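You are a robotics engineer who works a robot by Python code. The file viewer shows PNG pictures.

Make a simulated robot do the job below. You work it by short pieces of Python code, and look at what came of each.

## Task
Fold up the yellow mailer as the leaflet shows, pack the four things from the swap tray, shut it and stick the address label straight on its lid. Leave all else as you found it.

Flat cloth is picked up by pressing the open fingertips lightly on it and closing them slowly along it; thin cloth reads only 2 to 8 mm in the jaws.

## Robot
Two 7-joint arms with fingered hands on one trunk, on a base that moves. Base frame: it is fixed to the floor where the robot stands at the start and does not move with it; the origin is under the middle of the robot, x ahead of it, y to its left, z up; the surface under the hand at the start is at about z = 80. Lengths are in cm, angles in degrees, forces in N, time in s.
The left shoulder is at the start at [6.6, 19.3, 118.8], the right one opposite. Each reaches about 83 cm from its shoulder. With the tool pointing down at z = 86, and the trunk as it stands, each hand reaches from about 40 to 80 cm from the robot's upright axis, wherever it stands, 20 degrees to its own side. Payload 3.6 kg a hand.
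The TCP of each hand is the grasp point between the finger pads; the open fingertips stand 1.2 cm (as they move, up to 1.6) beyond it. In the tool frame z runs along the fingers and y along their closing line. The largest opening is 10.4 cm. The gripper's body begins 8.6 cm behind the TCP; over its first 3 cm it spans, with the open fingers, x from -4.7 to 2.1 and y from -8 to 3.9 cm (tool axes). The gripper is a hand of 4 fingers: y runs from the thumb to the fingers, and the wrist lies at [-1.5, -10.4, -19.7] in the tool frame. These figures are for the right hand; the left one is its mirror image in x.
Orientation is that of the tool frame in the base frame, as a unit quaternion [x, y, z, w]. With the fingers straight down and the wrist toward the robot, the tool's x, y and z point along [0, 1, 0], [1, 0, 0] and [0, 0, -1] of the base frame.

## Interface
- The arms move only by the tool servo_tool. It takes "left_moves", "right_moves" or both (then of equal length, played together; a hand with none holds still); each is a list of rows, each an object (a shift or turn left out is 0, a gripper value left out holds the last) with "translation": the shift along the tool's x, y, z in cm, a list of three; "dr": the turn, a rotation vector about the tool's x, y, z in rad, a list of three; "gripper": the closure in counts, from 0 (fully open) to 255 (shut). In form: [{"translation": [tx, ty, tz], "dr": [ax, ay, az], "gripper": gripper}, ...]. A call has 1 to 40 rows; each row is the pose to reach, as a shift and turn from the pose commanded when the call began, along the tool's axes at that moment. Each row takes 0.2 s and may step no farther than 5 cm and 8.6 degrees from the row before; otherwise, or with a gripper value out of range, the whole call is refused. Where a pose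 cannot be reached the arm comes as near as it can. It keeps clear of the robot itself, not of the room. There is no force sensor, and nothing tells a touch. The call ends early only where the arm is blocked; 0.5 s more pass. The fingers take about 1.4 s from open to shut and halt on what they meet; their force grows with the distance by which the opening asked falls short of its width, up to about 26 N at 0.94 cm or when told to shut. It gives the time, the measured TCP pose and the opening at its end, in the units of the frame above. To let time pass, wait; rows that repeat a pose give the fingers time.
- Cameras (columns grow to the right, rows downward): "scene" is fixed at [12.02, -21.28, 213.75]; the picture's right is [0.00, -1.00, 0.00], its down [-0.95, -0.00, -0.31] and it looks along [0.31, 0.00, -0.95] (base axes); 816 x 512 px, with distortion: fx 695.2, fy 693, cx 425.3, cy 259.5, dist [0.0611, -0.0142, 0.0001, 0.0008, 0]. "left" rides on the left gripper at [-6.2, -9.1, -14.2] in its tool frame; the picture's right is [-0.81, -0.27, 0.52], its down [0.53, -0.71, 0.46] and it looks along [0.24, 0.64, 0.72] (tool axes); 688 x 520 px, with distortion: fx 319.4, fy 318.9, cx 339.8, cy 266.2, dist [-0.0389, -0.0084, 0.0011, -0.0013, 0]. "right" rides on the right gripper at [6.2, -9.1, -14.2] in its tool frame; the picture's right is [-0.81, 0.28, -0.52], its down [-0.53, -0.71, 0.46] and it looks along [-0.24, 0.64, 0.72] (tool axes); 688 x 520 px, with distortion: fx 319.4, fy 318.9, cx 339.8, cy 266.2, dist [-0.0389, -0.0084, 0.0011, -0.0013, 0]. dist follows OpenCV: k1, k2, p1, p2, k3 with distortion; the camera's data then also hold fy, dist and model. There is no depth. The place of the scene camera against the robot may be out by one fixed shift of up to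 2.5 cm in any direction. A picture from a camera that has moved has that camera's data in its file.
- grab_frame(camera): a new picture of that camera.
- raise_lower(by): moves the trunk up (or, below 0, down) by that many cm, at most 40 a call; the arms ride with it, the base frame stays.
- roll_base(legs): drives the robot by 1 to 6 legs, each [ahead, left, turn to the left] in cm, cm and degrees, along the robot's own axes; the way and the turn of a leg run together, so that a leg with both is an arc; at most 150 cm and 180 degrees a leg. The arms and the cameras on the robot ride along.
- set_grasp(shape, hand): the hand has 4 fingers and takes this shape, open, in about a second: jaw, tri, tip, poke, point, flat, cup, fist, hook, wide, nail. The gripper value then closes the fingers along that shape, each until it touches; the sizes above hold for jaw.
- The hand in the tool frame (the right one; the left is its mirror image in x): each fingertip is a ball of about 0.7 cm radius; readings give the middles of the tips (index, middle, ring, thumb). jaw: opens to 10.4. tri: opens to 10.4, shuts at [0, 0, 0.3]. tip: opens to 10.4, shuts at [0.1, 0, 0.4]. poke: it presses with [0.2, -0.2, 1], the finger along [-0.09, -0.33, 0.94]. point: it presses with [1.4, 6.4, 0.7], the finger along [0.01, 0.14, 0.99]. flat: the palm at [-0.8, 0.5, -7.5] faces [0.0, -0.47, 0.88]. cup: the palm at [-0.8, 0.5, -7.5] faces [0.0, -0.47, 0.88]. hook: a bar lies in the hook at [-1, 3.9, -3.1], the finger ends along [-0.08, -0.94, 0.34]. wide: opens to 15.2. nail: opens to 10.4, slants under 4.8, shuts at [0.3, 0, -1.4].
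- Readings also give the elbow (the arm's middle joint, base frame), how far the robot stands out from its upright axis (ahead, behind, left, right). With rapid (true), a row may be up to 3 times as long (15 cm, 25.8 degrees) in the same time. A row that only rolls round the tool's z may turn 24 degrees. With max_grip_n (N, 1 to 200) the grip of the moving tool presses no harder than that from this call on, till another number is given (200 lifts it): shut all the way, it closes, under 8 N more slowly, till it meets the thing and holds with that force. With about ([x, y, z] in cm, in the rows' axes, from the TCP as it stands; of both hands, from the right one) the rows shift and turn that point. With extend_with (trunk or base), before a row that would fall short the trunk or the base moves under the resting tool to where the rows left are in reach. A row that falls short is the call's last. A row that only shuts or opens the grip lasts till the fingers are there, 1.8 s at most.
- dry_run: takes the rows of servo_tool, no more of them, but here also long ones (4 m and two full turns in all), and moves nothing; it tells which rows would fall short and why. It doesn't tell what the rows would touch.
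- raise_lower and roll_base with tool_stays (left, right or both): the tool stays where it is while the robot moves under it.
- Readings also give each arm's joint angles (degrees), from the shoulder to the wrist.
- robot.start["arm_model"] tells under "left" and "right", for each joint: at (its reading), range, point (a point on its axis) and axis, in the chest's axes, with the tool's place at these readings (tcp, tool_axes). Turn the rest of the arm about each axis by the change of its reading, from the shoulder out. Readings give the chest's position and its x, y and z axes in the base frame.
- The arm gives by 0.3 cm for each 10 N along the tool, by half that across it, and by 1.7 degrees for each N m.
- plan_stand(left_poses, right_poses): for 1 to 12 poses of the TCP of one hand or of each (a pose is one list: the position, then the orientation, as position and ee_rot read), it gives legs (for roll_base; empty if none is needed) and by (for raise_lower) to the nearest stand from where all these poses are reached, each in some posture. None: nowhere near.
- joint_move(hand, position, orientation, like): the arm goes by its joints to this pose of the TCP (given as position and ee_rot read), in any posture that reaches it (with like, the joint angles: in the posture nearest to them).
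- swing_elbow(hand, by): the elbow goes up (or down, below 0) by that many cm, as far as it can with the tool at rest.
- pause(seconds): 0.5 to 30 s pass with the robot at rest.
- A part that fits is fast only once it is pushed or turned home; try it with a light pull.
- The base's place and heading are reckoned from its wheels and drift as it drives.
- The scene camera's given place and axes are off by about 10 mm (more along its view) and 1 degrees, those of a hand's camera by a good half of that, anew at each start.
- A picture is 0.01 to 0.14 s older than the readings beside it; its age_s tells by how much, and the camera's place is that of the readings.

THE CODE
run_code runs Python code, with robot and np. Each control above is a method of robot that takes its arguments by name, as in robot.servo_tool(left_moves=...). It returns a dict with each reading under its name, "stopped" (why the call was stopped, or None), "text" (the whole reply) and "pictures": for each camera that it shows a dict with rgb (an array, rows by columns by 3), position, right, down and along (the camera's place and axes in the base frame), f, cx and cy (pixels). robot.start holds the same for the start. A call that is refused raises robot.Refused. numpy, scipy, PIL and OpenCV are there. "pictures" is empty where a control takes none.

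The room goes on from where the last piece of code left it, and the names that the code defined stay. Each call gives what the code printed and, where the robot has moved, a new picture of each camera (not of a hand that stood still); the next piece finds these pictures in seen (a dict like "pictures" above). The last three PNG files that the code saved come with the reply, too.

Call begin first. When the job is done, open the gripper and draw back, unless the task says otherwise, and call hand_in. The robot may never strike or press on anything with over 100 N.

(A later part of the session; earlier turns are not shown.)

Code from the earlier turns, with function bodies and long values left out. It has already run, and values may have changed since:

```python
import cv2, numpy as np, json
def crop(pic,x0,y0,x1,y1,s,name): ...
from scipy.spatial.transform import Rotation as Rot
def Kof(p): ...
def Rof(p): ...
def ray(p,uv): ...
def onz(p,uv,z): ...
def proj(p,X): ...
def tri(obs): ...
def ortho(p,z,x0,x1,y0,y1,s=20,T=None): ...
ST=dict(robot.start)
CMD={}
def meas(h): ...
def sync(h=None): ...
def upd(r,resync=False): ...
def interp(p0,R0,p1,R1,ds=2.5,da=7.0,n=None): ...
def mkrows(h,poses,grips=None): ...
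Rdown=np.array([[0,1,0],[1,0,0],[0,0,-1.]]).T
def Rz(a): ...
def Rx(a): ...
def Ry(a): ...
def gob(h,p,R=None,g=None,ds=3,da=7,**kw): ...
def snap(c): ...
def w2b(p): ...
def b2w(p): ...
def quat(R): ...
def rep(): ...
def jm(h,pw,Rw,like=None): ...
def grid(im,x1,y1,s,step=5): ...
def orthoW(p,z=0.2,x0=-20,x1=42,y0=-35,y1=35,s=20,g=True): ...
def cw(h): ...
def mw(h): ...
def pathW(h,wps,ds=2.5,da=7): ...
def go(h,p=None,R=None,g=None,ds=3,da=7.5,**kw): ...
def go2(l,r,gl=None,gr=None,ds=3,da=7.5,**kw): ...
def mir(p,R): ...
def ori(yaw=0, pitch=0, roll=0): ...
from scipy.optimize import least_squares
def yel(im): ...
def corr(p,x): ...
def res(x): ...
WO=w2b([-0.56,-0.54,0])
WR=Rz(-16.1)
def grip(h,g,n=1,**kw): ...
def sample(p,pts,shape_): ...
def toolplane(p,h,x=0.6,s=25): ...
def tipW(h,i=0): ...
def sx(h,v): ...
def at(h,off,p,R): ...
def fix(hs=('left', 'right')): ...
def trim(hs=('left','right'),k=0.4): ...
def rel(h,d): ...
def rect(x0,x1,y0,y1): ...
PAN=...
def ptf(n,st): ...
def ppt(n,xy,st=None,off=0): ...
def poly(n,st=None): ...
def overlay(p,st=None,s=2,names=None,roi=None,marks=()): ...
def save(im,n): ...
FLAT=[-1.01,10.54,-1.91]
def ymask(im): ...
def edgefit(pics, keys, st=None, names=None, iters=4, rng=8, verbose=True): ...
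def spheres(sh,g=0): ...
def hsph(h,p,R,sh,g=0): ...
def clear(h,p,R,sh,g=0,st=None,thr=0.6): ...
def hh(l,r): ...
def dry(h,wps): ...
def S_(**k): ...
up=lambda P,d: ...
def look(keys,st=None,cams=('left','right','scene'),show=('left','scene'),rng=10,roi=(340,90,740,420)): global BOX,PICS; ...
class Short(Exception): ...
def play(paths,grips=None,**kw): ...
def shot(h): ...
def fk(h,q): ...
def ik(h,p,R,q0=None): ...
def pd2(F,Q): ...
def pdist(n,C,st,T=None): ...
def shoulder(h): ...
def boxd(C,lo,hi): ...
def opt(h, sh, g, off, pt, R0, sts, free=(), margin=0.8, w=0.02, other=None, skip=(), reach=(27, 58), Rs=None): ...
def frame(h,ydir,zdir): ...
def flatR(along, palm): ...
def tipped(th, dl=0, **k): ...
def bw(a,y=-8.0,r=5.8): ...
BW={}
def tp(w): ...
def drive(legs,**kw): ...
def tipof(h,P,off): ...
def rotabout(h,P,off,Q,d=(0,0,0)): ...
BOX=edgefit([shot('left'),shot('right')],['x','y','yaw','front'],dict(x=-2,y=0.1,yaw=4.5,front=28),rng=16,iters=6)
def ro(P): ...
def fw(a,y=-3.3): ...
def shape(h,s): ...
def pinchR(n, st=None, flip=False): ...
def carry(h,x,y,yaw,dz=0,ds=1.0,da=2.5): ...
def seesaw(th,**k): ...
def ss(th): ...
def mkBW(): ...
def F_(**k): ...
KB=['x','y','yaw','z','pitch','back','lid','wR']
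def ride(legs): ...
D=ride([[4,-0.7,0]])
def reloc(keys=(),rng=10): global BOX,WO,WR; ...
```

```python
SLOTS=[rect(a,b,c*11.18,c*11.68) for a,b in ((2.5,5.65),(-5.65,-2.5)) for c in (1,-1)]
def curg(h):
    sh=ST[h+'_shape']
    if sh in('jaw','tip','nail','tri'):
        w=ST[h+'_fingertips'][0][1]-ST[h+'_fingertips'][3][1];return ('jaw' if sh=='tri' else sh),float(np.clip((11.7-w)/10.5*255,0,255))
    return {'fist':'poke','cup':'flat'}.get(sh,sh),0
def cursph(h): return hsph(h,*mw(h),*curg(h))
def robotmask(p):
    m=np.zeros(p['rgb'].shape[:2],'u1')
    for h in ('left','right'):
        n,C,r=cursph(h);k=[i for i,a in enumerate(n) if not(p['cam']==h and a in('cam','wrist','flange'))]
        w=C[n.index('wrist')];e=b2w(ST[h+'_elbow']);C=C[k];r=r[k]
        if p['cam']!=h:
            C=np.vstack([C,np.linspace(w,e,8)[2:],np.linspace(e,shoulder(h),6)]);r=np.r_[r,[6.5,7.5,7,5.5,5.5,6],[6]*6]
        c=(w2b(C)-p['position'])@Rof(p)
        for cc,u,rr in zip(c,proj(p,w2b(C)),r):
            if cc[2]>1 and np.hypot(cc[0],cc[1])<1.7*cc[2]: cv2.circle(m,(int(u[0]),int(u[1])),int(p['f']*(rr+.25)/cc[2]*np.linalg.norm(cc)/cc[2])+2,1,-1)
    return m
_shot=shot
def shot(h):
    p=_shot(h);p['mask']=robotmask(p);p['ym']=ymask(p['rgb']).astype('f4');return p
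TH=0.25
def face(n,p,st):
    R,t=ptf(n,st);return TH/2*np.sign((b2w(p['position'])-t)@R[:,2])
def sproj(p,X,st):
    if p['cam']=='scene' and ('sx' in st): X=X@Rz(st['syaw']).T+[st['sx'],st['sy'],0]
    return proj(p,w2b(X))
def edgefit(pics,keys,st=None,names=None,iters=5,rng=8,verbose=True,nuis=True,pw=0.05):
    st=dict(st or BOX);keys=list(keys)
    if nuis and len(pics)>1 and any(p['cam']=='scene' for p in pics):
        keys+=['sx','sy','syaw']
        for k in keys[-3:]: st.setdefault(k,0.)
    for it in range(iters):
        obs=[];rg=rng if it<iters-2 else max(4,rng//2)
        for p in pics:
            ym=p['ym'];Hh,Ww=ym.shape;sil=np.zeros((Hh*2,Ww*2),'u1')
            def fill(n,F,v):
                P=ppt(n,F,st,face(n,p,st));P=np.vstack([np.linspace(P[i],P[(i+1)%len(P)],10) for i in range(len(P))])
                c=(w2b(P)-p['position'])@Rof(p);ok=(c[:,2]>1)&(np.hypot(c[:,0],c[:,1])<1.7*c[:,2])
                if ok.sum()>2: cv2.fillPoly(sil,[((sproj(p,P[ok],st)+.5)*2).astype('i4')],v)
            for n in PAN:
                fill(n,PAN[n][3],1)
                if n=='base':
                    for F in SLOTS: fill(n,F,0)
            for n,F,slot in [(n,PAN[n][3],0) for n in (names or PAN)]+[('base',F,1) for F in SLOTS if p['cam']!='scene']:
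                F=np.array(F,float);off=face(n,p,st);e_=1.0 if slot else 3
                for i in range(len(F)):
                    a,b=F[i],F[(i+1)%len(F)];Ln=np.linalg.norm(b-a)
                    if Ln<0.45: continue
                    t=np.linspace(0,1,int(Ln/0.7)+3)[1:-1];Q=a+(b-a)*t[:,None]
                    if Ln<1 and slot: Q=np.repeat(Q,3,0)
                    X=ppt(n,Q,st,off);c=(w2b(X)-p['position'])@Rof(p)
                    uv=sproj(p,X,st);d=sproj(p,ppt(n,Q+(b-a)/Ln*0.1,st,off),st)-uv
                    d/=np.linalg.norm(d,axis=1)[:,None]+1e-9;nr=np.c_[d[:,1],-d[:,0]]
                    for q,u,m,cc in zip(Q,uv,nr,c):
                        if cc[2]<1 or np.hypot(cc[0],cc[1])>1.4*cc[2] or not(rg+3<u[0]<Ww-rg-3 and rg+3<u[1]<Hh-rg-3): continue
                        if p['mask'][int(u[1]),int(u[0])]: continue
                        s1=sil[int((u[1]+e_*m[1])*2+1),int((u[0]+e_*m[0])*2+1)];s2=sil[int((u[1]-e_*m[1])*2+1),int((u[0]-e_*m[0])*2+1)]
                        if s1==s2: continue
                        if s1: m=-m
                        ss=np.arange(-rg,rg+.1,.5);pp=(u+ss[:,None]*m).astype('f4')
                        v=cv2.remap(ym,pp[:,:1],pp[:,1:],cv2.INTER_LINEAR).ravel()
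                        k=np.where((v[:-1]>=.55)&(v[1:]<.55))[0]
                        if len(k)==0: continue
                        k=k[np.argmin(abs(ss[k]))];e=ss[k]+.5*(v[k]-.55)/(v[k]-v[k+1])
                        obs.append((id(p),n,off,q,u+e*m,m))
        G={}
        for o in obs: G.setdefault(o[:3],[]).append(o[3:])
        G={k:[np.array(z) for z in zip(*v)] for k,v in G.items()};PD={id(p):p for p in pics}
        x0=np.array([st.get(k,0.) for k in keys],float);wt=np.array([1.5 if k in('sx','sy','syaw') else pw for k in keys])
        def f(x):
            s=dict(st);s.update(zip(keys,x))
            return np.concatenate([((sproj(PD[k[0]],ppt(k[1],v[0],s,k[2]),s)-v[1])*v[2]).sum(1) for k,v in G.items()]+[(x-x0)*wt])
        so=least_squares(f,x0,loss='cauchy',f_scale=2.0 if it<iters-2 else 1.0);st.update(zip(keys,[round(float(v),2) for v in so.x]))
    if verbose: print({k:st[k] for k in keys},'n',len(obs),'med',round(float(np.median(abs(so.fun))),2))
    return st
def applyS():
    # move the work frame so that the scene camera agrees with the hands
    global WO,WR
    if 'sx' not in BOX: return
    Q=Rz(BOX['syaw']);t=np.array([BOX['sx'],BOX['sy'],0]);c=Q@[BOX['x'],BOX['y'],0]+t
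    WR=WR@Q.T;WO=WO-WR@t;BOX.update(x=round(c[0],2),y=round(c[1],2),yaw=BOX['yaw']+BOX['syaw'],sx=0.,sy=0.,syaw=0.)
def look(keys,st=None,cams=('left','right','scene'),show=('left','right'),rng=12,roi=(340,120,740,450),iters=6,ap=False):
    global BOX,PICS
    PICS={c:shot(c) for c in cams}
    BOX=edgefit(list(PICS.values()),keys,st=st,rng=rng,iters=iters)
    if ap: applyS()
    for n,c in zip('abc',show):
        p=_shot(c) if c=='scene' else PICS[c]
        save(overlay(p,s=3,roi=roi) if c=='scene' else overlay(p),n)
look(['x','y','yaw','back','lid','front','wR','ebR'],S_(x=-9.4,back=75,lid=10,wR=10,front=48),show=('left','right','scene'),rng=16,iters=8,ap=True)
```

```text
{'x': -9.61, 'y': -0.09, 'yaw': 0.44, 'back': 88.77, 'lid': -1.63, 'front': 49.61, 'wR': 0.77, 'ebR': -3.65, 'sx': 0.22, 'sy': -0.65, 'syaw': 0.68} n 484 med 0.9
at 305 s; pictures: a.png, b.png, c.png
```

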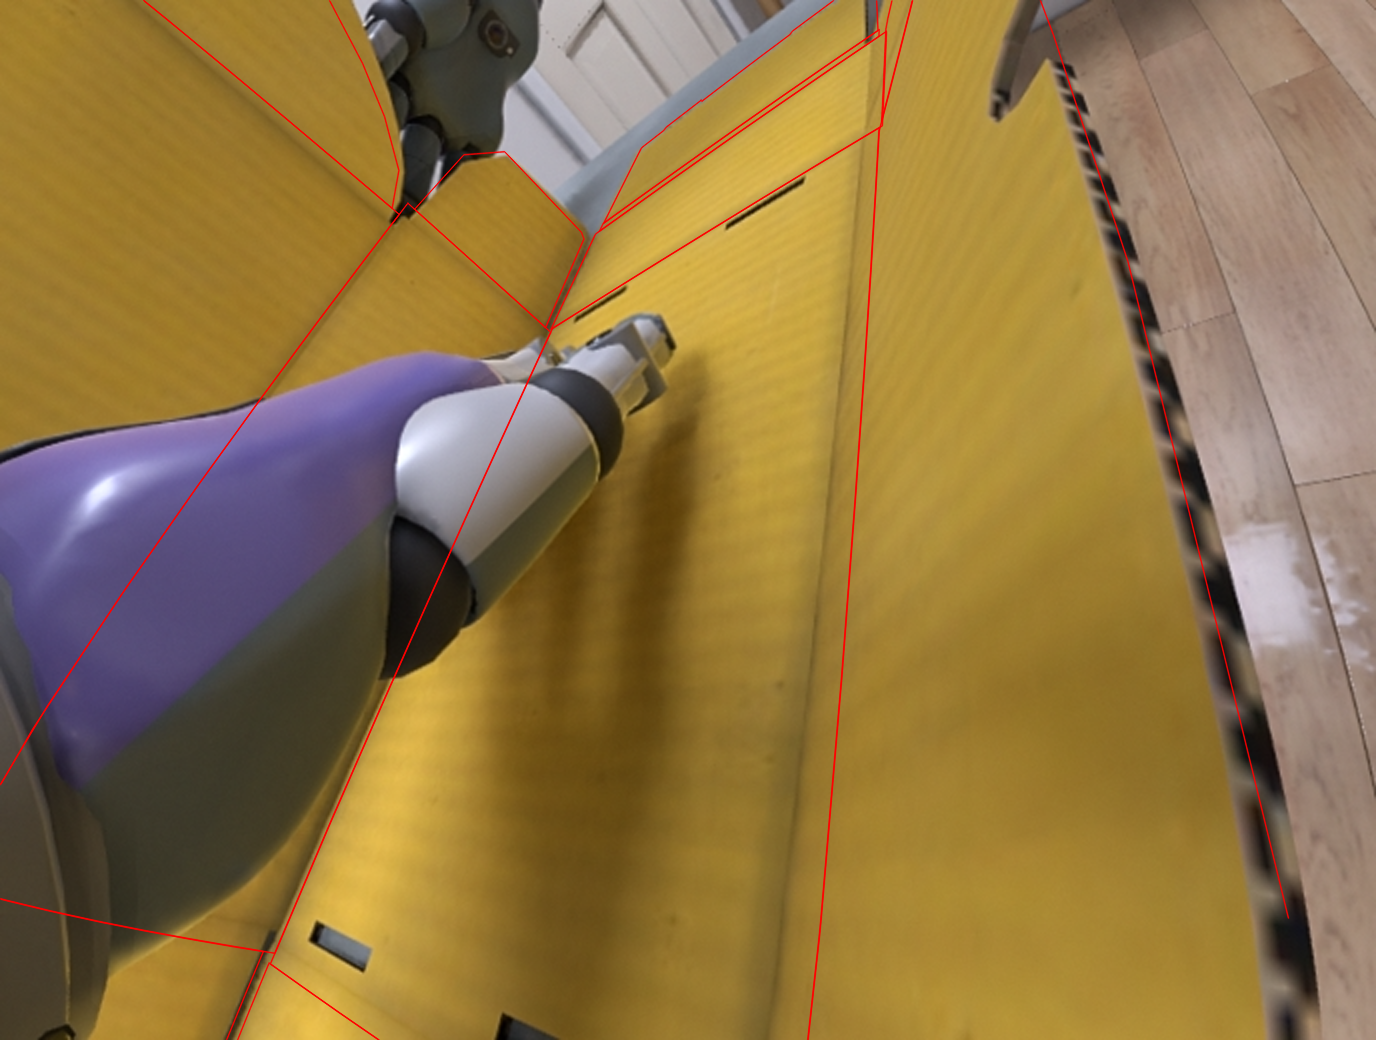

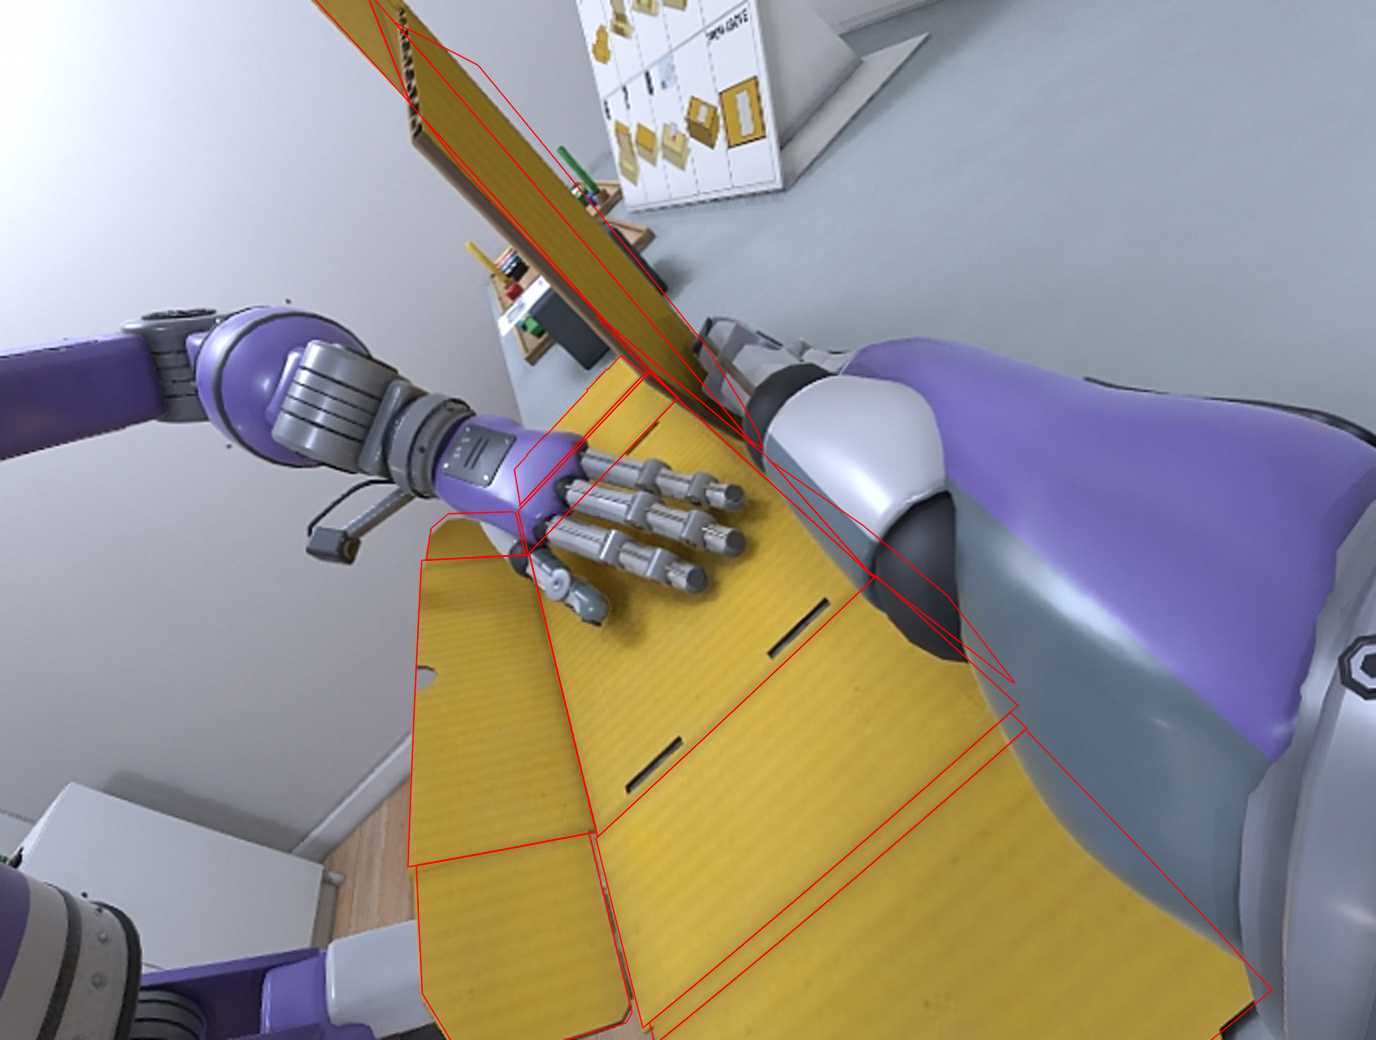

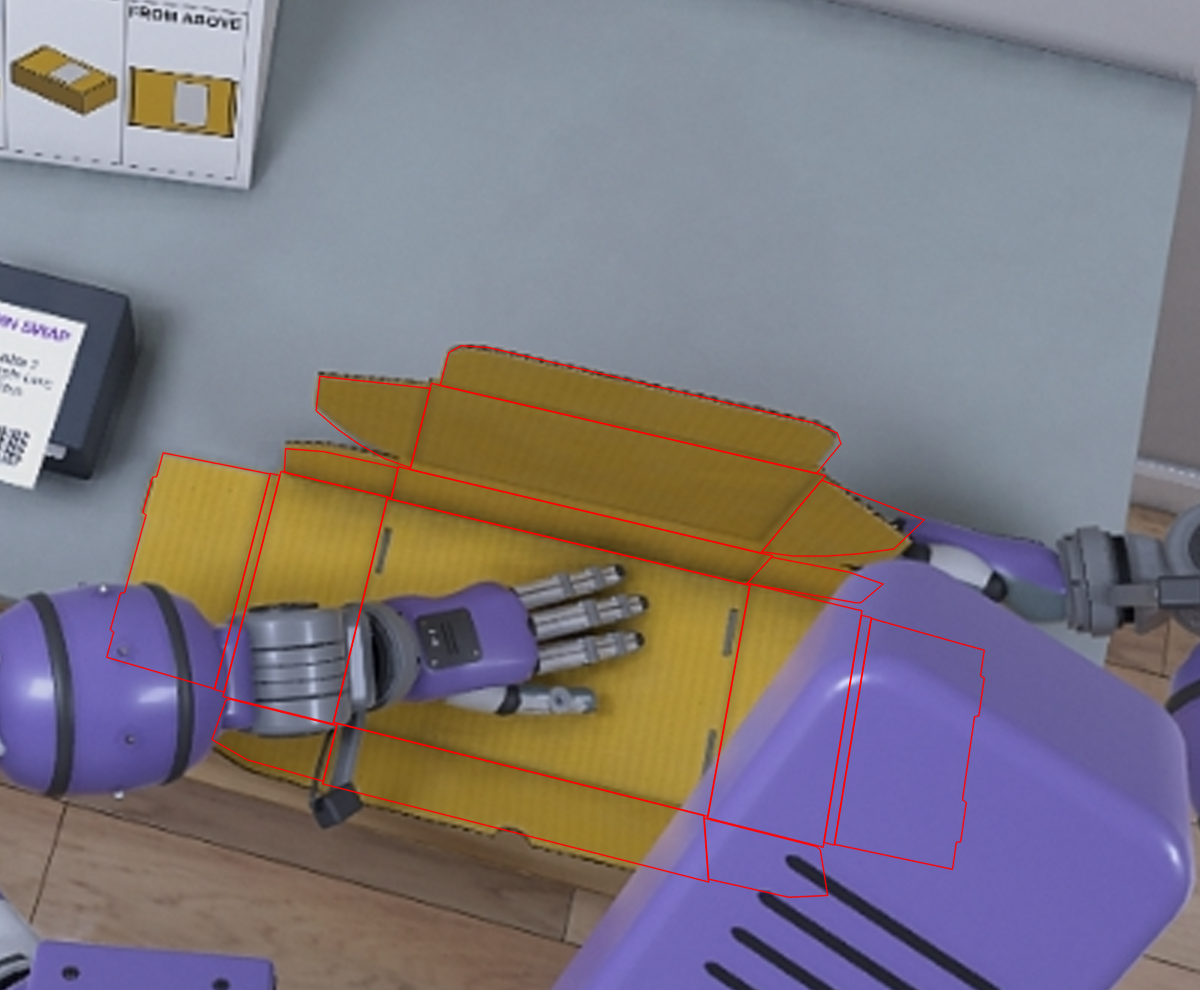

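```python
pl,pr,ps=shot('left'),shot('right'),shot('scene')
def bp(p,uv,z=0.25,s=2): return b2w(onz(p,(np.array(uv,float)+.5)/s-.5,WO[2]+z))
print(bp(pl,[(727,228),(804,180),(576,320),(626,288),(314,930),(368,961)]))
print(bp(pr,[(627,790),(681,739),(769,656),(828,601),(627,455),(657,423)]))
print(bp(ps,np.array([(388,528),(379,572),(734,608),(727,656),(712,730)])+[1020,360],s=3))
print(ppt('base',[(-2.5,-11.43),(-5.65,-11.43),(5.65,-11.43),(2.5,-11.43),(5.65,11.43),(2.5,11.43)]))
```

```text
[[-11.41 -12.05   0.25]
 [-14.39 -12.23   0.25]
 [ -3.63 -11.92   0.25]
 [ -6.52 -12.08   0.25]
 [ -3.86  10.17   0.25]
 [ -6.88  10.15   0.25]]
[[-14.71 -12.34   0.25]
 [-11.53 -12.26   0.25]
 [ -6.57 -12.17   0.25]
 [ -3.39 -12.14   0.25]
 [ -7.16  10.47   0.25]
 [ -4.14  10.62   0.25]]
[[ -3.97  10.77   0.25]
 [ -7.    10.62   0.25]
 [ -3.3  -12.07   0.25]
 [ -6.51 -12.25   0.25]
 [-11.44 -12.26   0.25]]
[[-11.67 -12.33   0.15]
 [-14.82 -12.39   0.15]
 [ -3.52 -12.17   0.15]
 [ -6.67 -12.23   0.15]
 [ -3.96  10.69   0.15]
 [ -7.11  10.63   0.15]]
at 305 s; pictures: none, as the robot has not moved
```

```python
BOX.update(ebR=0,wR=0,lid=0,front=46)
def mkBW(As):
  for a in As:
    P0=bw(a,y=-8.5,r=5.3);pt=P0[0]+P0[1]@np.array(FLAT)
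    BW[a]=P=opt('right','flat',0,FLAT,pt,P0[1],[S_(back=a)],free=('midT','idxT','ringT'),margin=0.5,reach=(27,58))
    print(a,P[0],ik('right',*P)[:2],clear('right',*P,'flat',0,S_(back=a)))
mkBW([66,80,95,108,120,128])
sts=[S_(back=a,lid=l) for a,l in ((70,0),(110,0),(125,3))]
Lh=opt('left','flat',0,FLAT,ppt('base',(1.0,-5))+[0,0,.85],ori(-65,3),sts,free=('midT','idxT','ringT'),margin=1.5)
print(Lh[0],np.round(Rot.from_matrix(Lh[1]@Rdown.T).as_euler('ZXY',degrees=True)),ik('left',*Lh),[clear('left',*Lh,'flat',0,s,thr=1.5) for s in sts[::2]])
go('right',*BW[66],ds=0.7,da=3.5)
go('left',*up(cw('left'),[0,0,1.8]),ds=0.6);trim('left',0.7)
go('left',*up(Lh,[0,0,1.0]),ds=1);trim('left')
go('left',*up(Lh,[0,0,-0.9]),ds=0.4);rep();print(ST['left_fingertips'])
look(['x','y','yaw','back','lid','front'],S_(back=66),show=('right',),rng=14)
```

```text
66 [ -5.13 -16.09   9.52] (array([ 54.,  44., -36.,  68., 126., -92.,   4.]), 0.0) ['back:idxT -0.4', 'lid:idxT -0.4', 'ebR:palm 0.1', 'wR:idx -0.0']
80 [ -7.28 -16.14   8.34] (array([ 46.,  49., -32.,  80., 124., -83.,  -5.]), 0.0) ['back:idxT -0.4', 'lid:idxT -0.4', 'ebR:palm 0.1', 'wR:idx -0.0']
95 [ -9.19 -16.19   6.55] (array([ 38.,  53., -28.,  91., 121., -73., -15.]), 0.0) ['back:idxT -0.4', 'lid:idxT -0.4', 'ebR:palm 0.1', 'wR:idx -0.0']
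108 [-10.43 -16.22   4.63] (array([ 29.,  54., -23.,  98., 117., -65., -26.]), 0.0) ['back:idxT -0.4', 'lid:idxT -0.4', 'ebR:palm 0.1', 'wR:idx -0.0']
120 [-10.45 -17.35   4.66] (array([ 37.,  50., -28.,  87., 120., -79., -30.]), 0.0) ['back:ringT 0.1', 'lid:idxT 0.2', 'ebR:palm 0.5', 'wR:thbT 0.5']
128 [-10.99 -17.36   3.36] (array([ 33.,  52., -26.,  91., 118., -75., -36.]), 0.0) ['back:ringT 0.1', 'lid:idxT 0.2', 'ebR:palm 0.5', 'wR:thbT 0.5']
[-14.28   2.48  -2.3 ] [-58.   5.  -7.] (array([ 71.,  50., -93., 123.,  27., -35.,  20.]), 0.0, array([-33.,  38.,  25.])) [['base:idxT 0.0', 'table:idxT 0.3'], ['base:idxT 0.0', 'wL:wrist 1.5', 'table:idxT 0.3']]
left pW [-14.36   2.34  -3.01] err [-0.08 -0.14  0.19] ang 1.4 w 0.0 q [ 69.  50. -92. 122.  25. -33.  20.] elbW [-33.  38.  24.]
right pW [ -5.03 -16.09   9.53] err [ 0.1  -0.    0.01] ang 0.2 w 0.01 q [ 54.  44. -36.  68. 126. -92.   4.] elbW [-21. -41.  21.]
[[-1.2, 9.58, -2.5], [1.02, 10.72, -2.02], [3.23, 9.58, -2.16], [-4.05, 5.57, -4.71]]
{'x': -12.66, 'y': 0.4, 'yaw': -8.96, 'back': 52.22, 'lid': 3.44, 'front': 46.96, 'sx': -0.03, 'sy': 0.01, 'syaw': -0.1} n 449 med 0.51
at 311 s; pictures: scene, right, left, a.png
```

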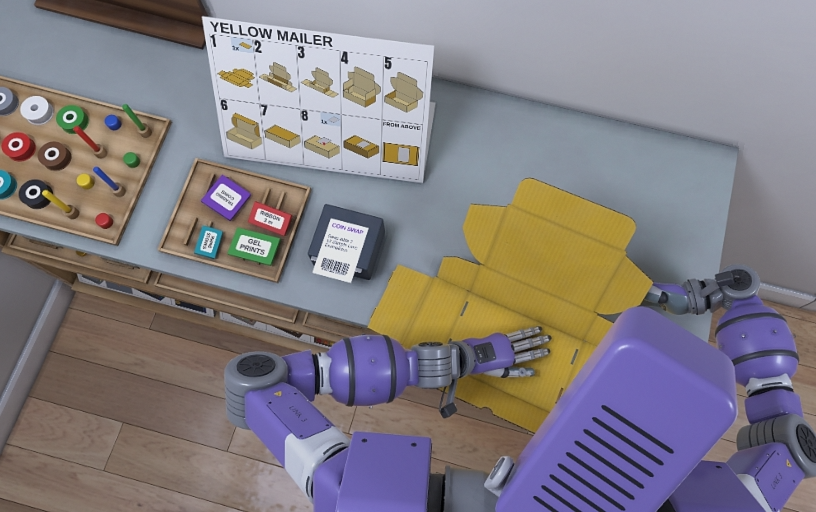

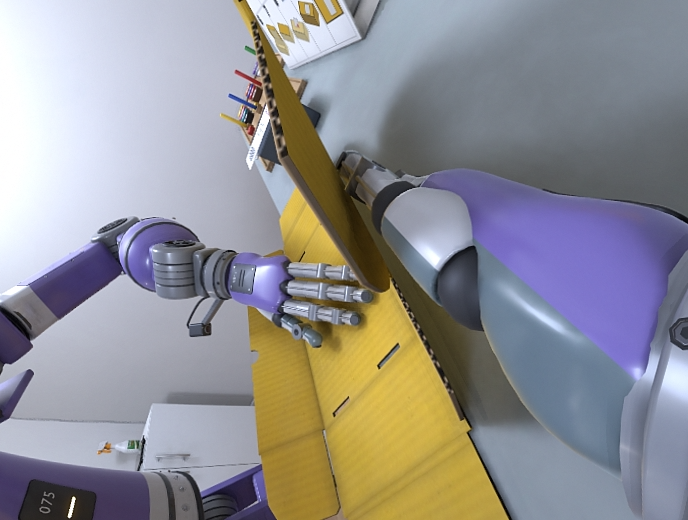

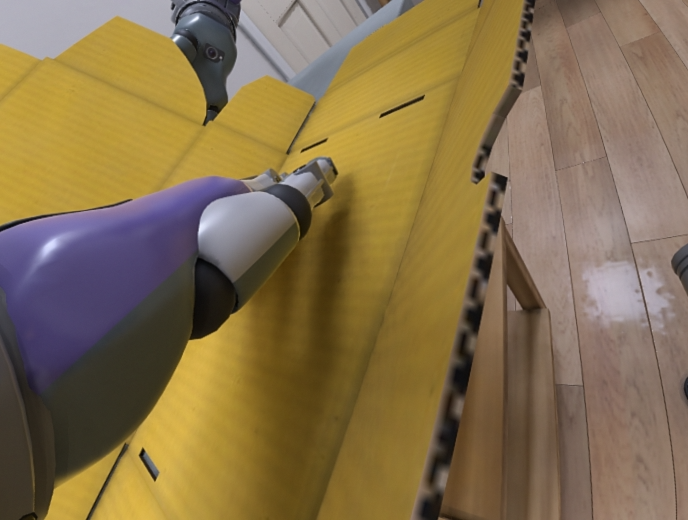

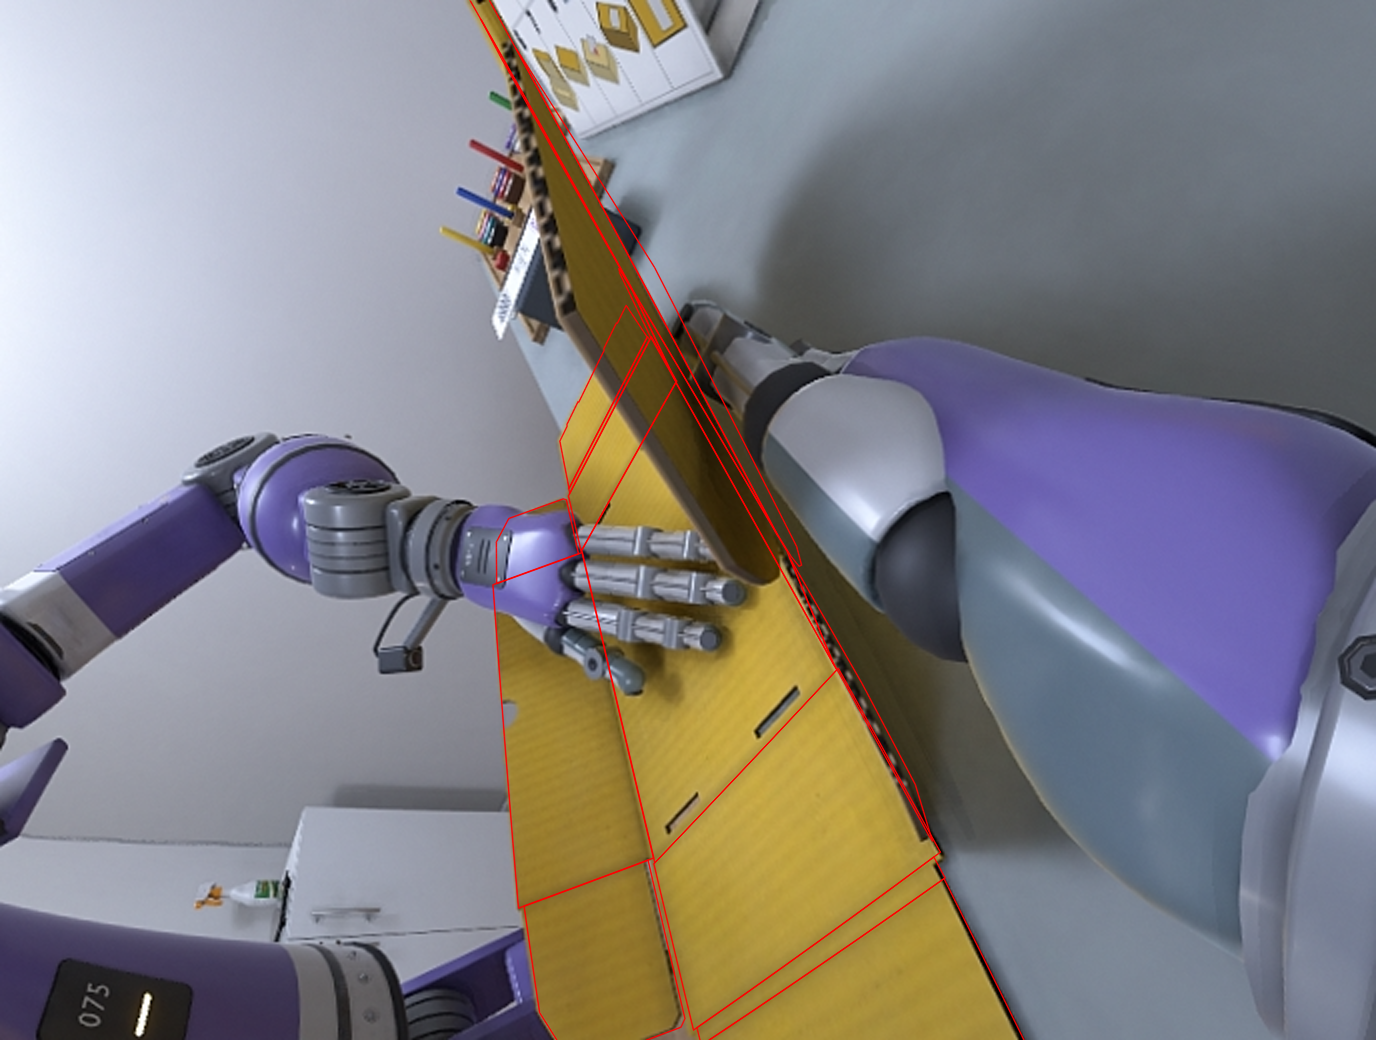

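```python
look(['x','y','yaw','back','lid','front','wR','ebR'],S_(wR=12),show=(),rng=12)
for a in (90,105,115,122,128): print(a,clear('left',*mw('left'),'flat',0,S_(back=a,lid=3,wR=5),thr=1.2))
print(tipW('left',1),tipW('right',1))
mkBW([56,66,80,95,108,120,128])
```

```text
{'x': -12.55, 'y': 0.47, 'yaw': -9.2, 'back': 53.31, 'lid': 2.45, 'front': 47.86, 'wR': 9.8, 'ebR': -0.98, 'sx': -0.01, 'sy': -0.03, 'syaw': 0.38} n 462 med 0.5
90 ['base:idxT -0.5', 'back:ringT 0.7', 'table:idxT -0.2']
105 ['base:idxT -0.5', 'back:ringT 0.4', 'table:idxT -0.2']
115 ['base:idxT -0.5', 'back:ringT 0.2', 'table:idxT -0.2']
122 ['base:idxT -0.5', 'back:ringT 0.1', 'table:idxT -0.2']
128 ['base:idxT -0.5', 'back:ring -0.2', 'lid:wrist -0.5', 'tuck:wrist -0.5', 'wL:wrist -0.2', 'table:idxT -0.2']
[-8.37 -6.06  0.66] [ 1.52 -9.13  4.41]
56 [ -9.86 -15.12   9.92] (array([ 36.,  54., -31.,  90., 132., -73.,  13.]), 0.0) ['back:idxT -0.5', 'lid:idxT -0.5', 'ebR:palm 0.2', 'wR:thb -0.2']
66 [-11.5  -14.86   9.33] (array([ 30.,  57., -27.,  97., 129., -67.,   7.]), 0.0) ['back:idxT -0.5', 'lid:idxT -0.5', 'ebR:palm 0.2', 'wR:thb -0.2']
80 [-11.82 -15.86   9.81] (array([ 34.,  53., -29.,  89., 133., -78.,   4.]), 0.0) ['back:ringT 0.1', 'lid:idxT 0.1', 'ebR:palm 0.5', 'wR:thbT 0.5']
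95 [-14.08 -15.6    8.29] (array([ 26.,  56., -23.,  99., 127., -70.,  -6.]), 0.0) ['back:ringT 0.1', 'lid:idxT 0.1', 'ebR:palm 0.5', 'wR:thbT 0.6']
108 [-15.71 -15.35   6.6 ] (array([ 17.,  56., -17., 106., 120., -64., -13.]), 0.0) ['back:ringT 0.1', 'lid:idxT 0.1', 'ebR:palm 0.5', 'wR:thbT 0.6']
120 [-16.86 -15.16   4.76] (array([  8.,  52.,  -9., 112., 111., -61., -19.]), 0.0) ['back:ringT 0.1', 'lid:idxT 0.1', 'ebR:palm 0.5', 'wR:thbT 0.6']
128 [-17.4  -15.08   3.4 ] (array([  3.,  51.,  -6., 115., 106., -57., -25.]), 0.01) ['back:ringT 0.1', 'lid:idxT 0.1', 'ebR:palm 0.5', 'wR:thbT 0.6']
at 311 s; pictures: none, as the robot has not moved
```

```python
def withpanel(n,P,s0,s1):
    R0,t0=ptf(n,s0);R1,t1=ptf(n,s1);Q=R1@R0.T;return Q@(P[0]-t0)+t1,Q@P[1]
P60=withpanel('back',BW[80],S_(back=80),S_(back=58));print(clear('right',*P60,'flat',0,S_(back=58)),dry('right',[P60,BW[80],BW[95],BW[108],BW[120]]))
go('left',*up(cw('left'),[0,0,-0.25]),ds=0.3)
play({'right':pathW('right',[P60,BW[80],BW[95],BW[108]],ds=0.6,da=3)});rep()
look(['x','y','yaw','back','lid','front','wR'],S_(back=102,lid=2),show=('right','scene'),rng=16)
```

```text
['back:ringT 0.1', 'lid:idxT 0.1', 'ebR:palm 0.5', 'wR:thbT 0.5'] ['every row is in reach']
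left pW [-14.31   2.18  -2.95] err [-0.03 -0.3   0.5 ] ang 2.3 w 0.0 q [ 68.  50. -92. 121.  25. -31.  19.] elbW [-34.  38.  24.]
right pW [-15.58 -15.26   6.62] err [0.14 0.09 0.02] ang 0.5 w 9.61 q [ 19.  59. -22. 106. 124. -60. -16.] elbW [-32. -50.  23.]
{'x': -12.62, 'y': 0.4, 'yaw': -8.92, 'back': 105.79, 'lid': -0.87, 'front': 47.51, 'wR': 122.74, 'sx': 0.08, 'sy': -0.09, 'syaw': 0.1} n 710 med 0.32
at 318 s; pictures: scene, right, a.png, b.png
```

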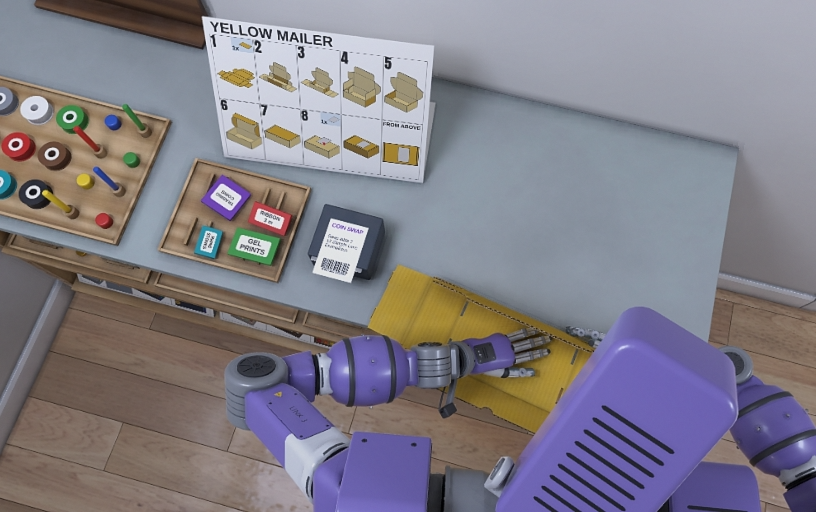

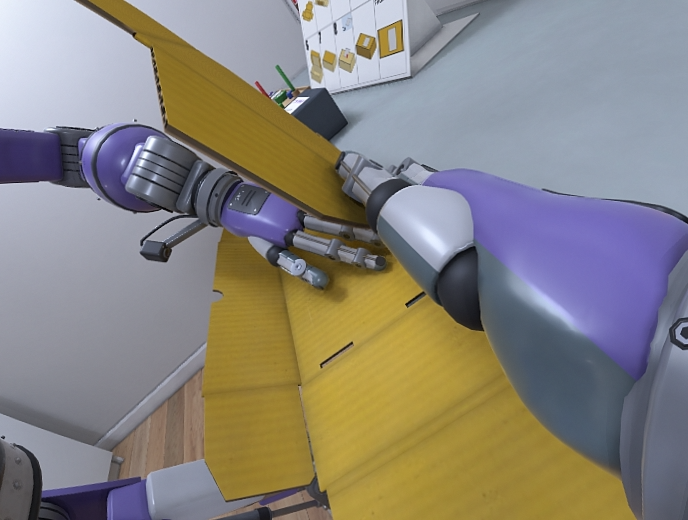

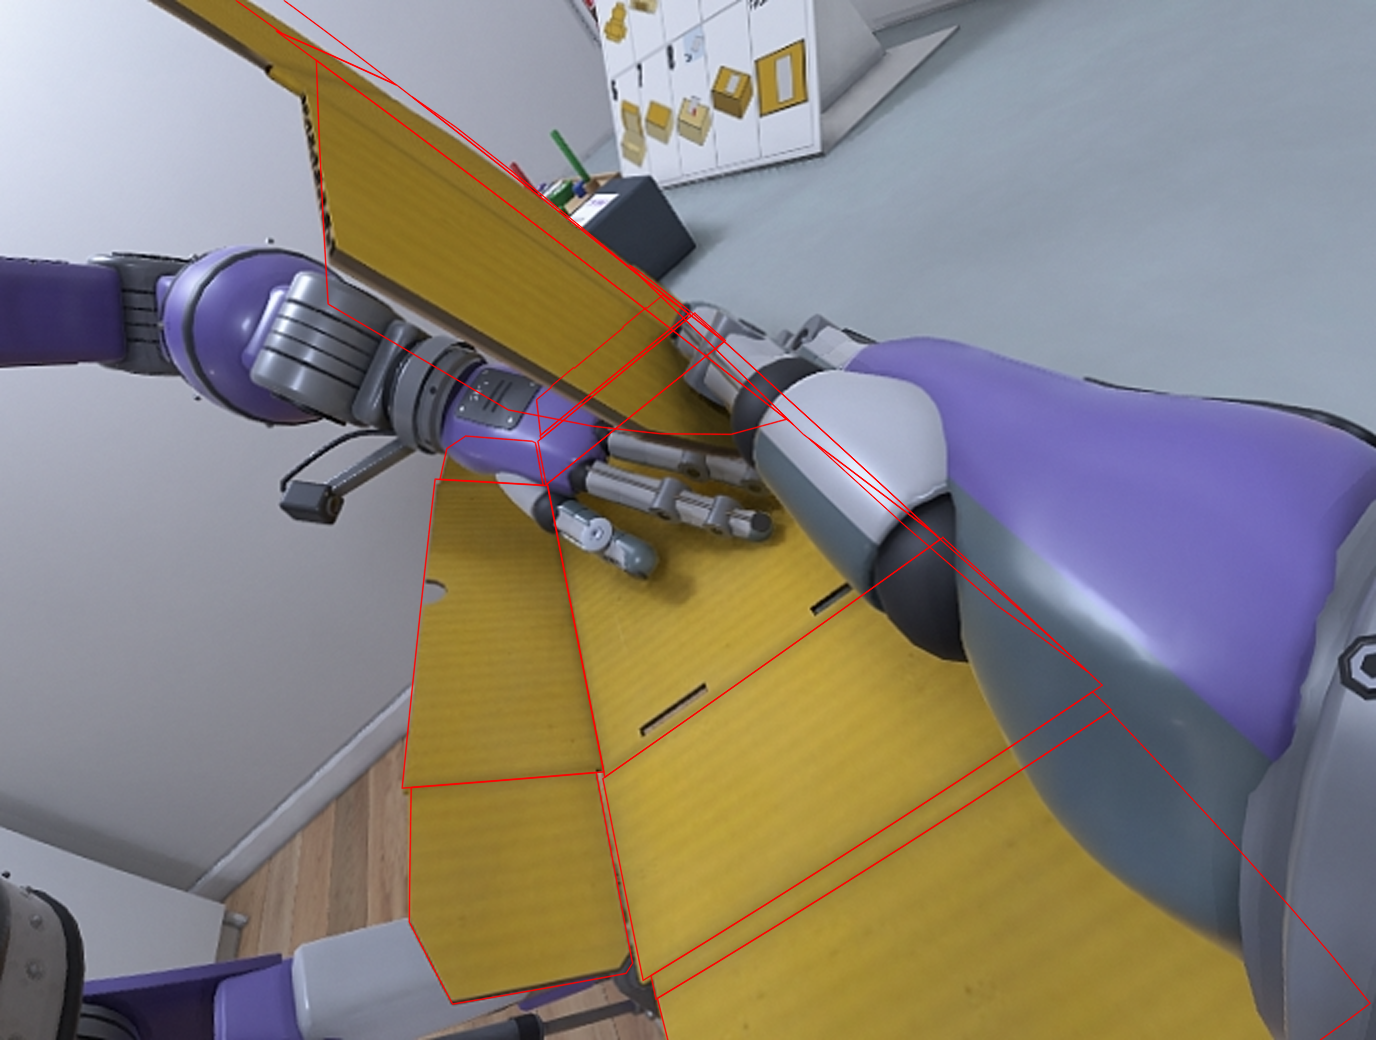

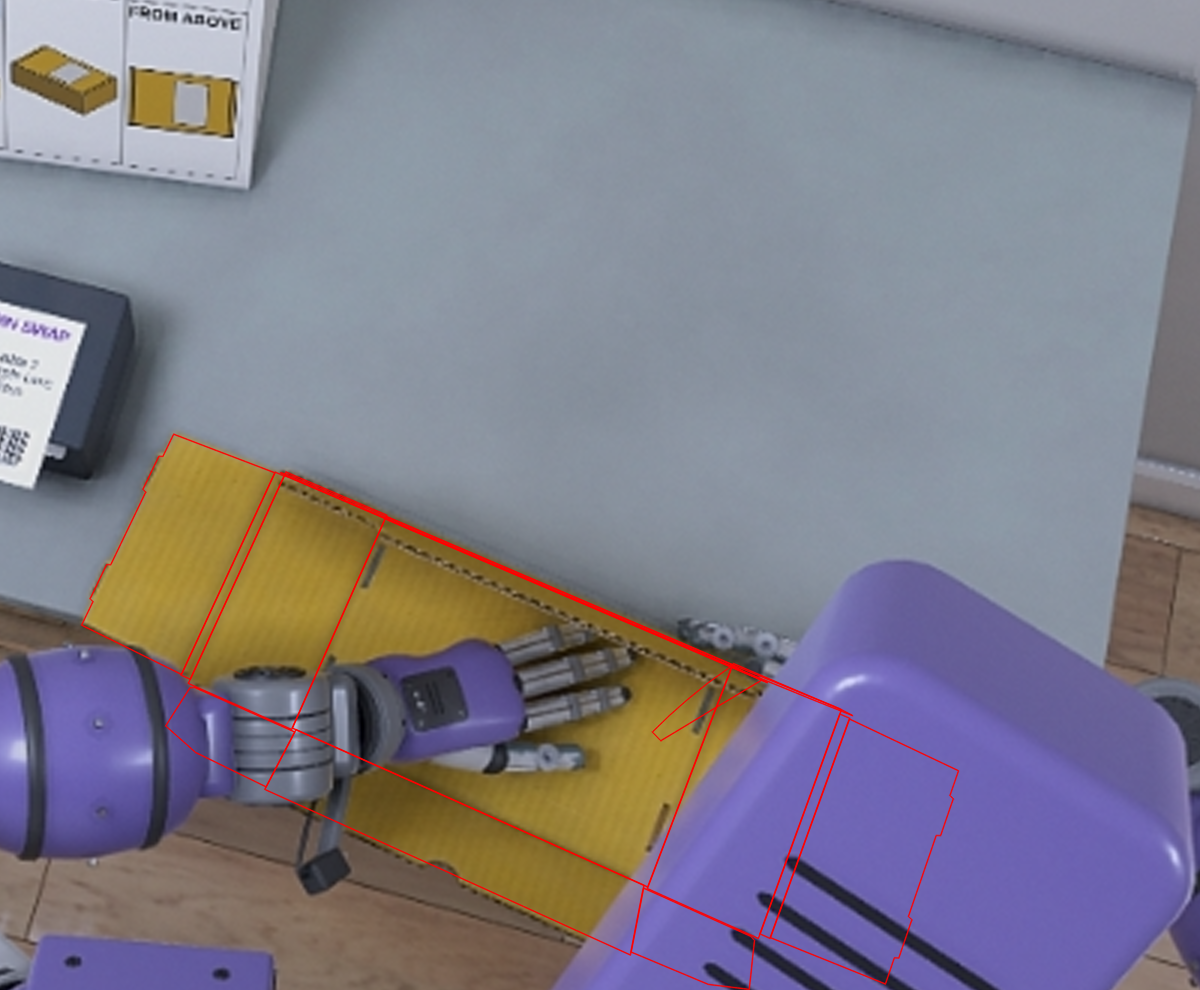

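```python
BOX.update(wR=10,lid=3)
play({'right':pathW('right',[BW[120]],ds=0.5,da=2.5)});rep()
look(['x','y','yaw','back','lid'],S_(back=118,lid=3),show=('right',),rng=12)
P75=withpanel('back',BW[80],S_(back=80),S_(back=70))
play({'right':pathW('right',[BW[108],BW[95],BW[80],P75],ds=0.8,da=4)});rep()
look(['x','y','yaw','back','lid'],S_(back=87,lid=0),show=('right','scene'),rng=16)
```

```text
left pW [-14.27   2.38  -2.99] err [ 0.01 -0.11  0.46] ang 2.0 w 9.6 q [ 68.  50. -92. 122.  24. -32.  19.] elbW [-33.  38.  24.]
right pW [-16.64 -15.01   4.73] err [ 0.22  0.16 -0.03] ang 0.5 w 0.0 q [ 12.  61. -19. 112. 120. -51. -24.] elbW [-34. -51.  24.]
{'x': -12.66, 'y': 0.45, 'yaw': -9.29, 'back': 117.12, 'lid': 3.34, 'sx': 0.0, 'sy': -0.05, 'syaw': 0.15} n 426 med 0.73
left pW [-14.32   2.31  -3.06] err [-0.05 -0.17  0.39] ang 2.2 w 0.01 q [ 68.  50. -92. 122.  24. -32.  20.] elbW [-33.  38.  24.]
right pW [-10.1  -16.11  10.5 ] err [0.   0.03 0.1 ] ang 0.4 w 9.6 q [ 38.  50. -31.  82. 136. -83.  10.] elbW [-26. -45.  20.]
{'x': -12.69, 'y': 0.52, 'yaw': -9.08, 'back': 73.74, 'lid': 2.11, 'sx': 0.08, 'sy': -0.1, 'syaw': 0.15} n 435 med 0.51
at 323 s; pictures: scene, right, a.png, b.png
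```

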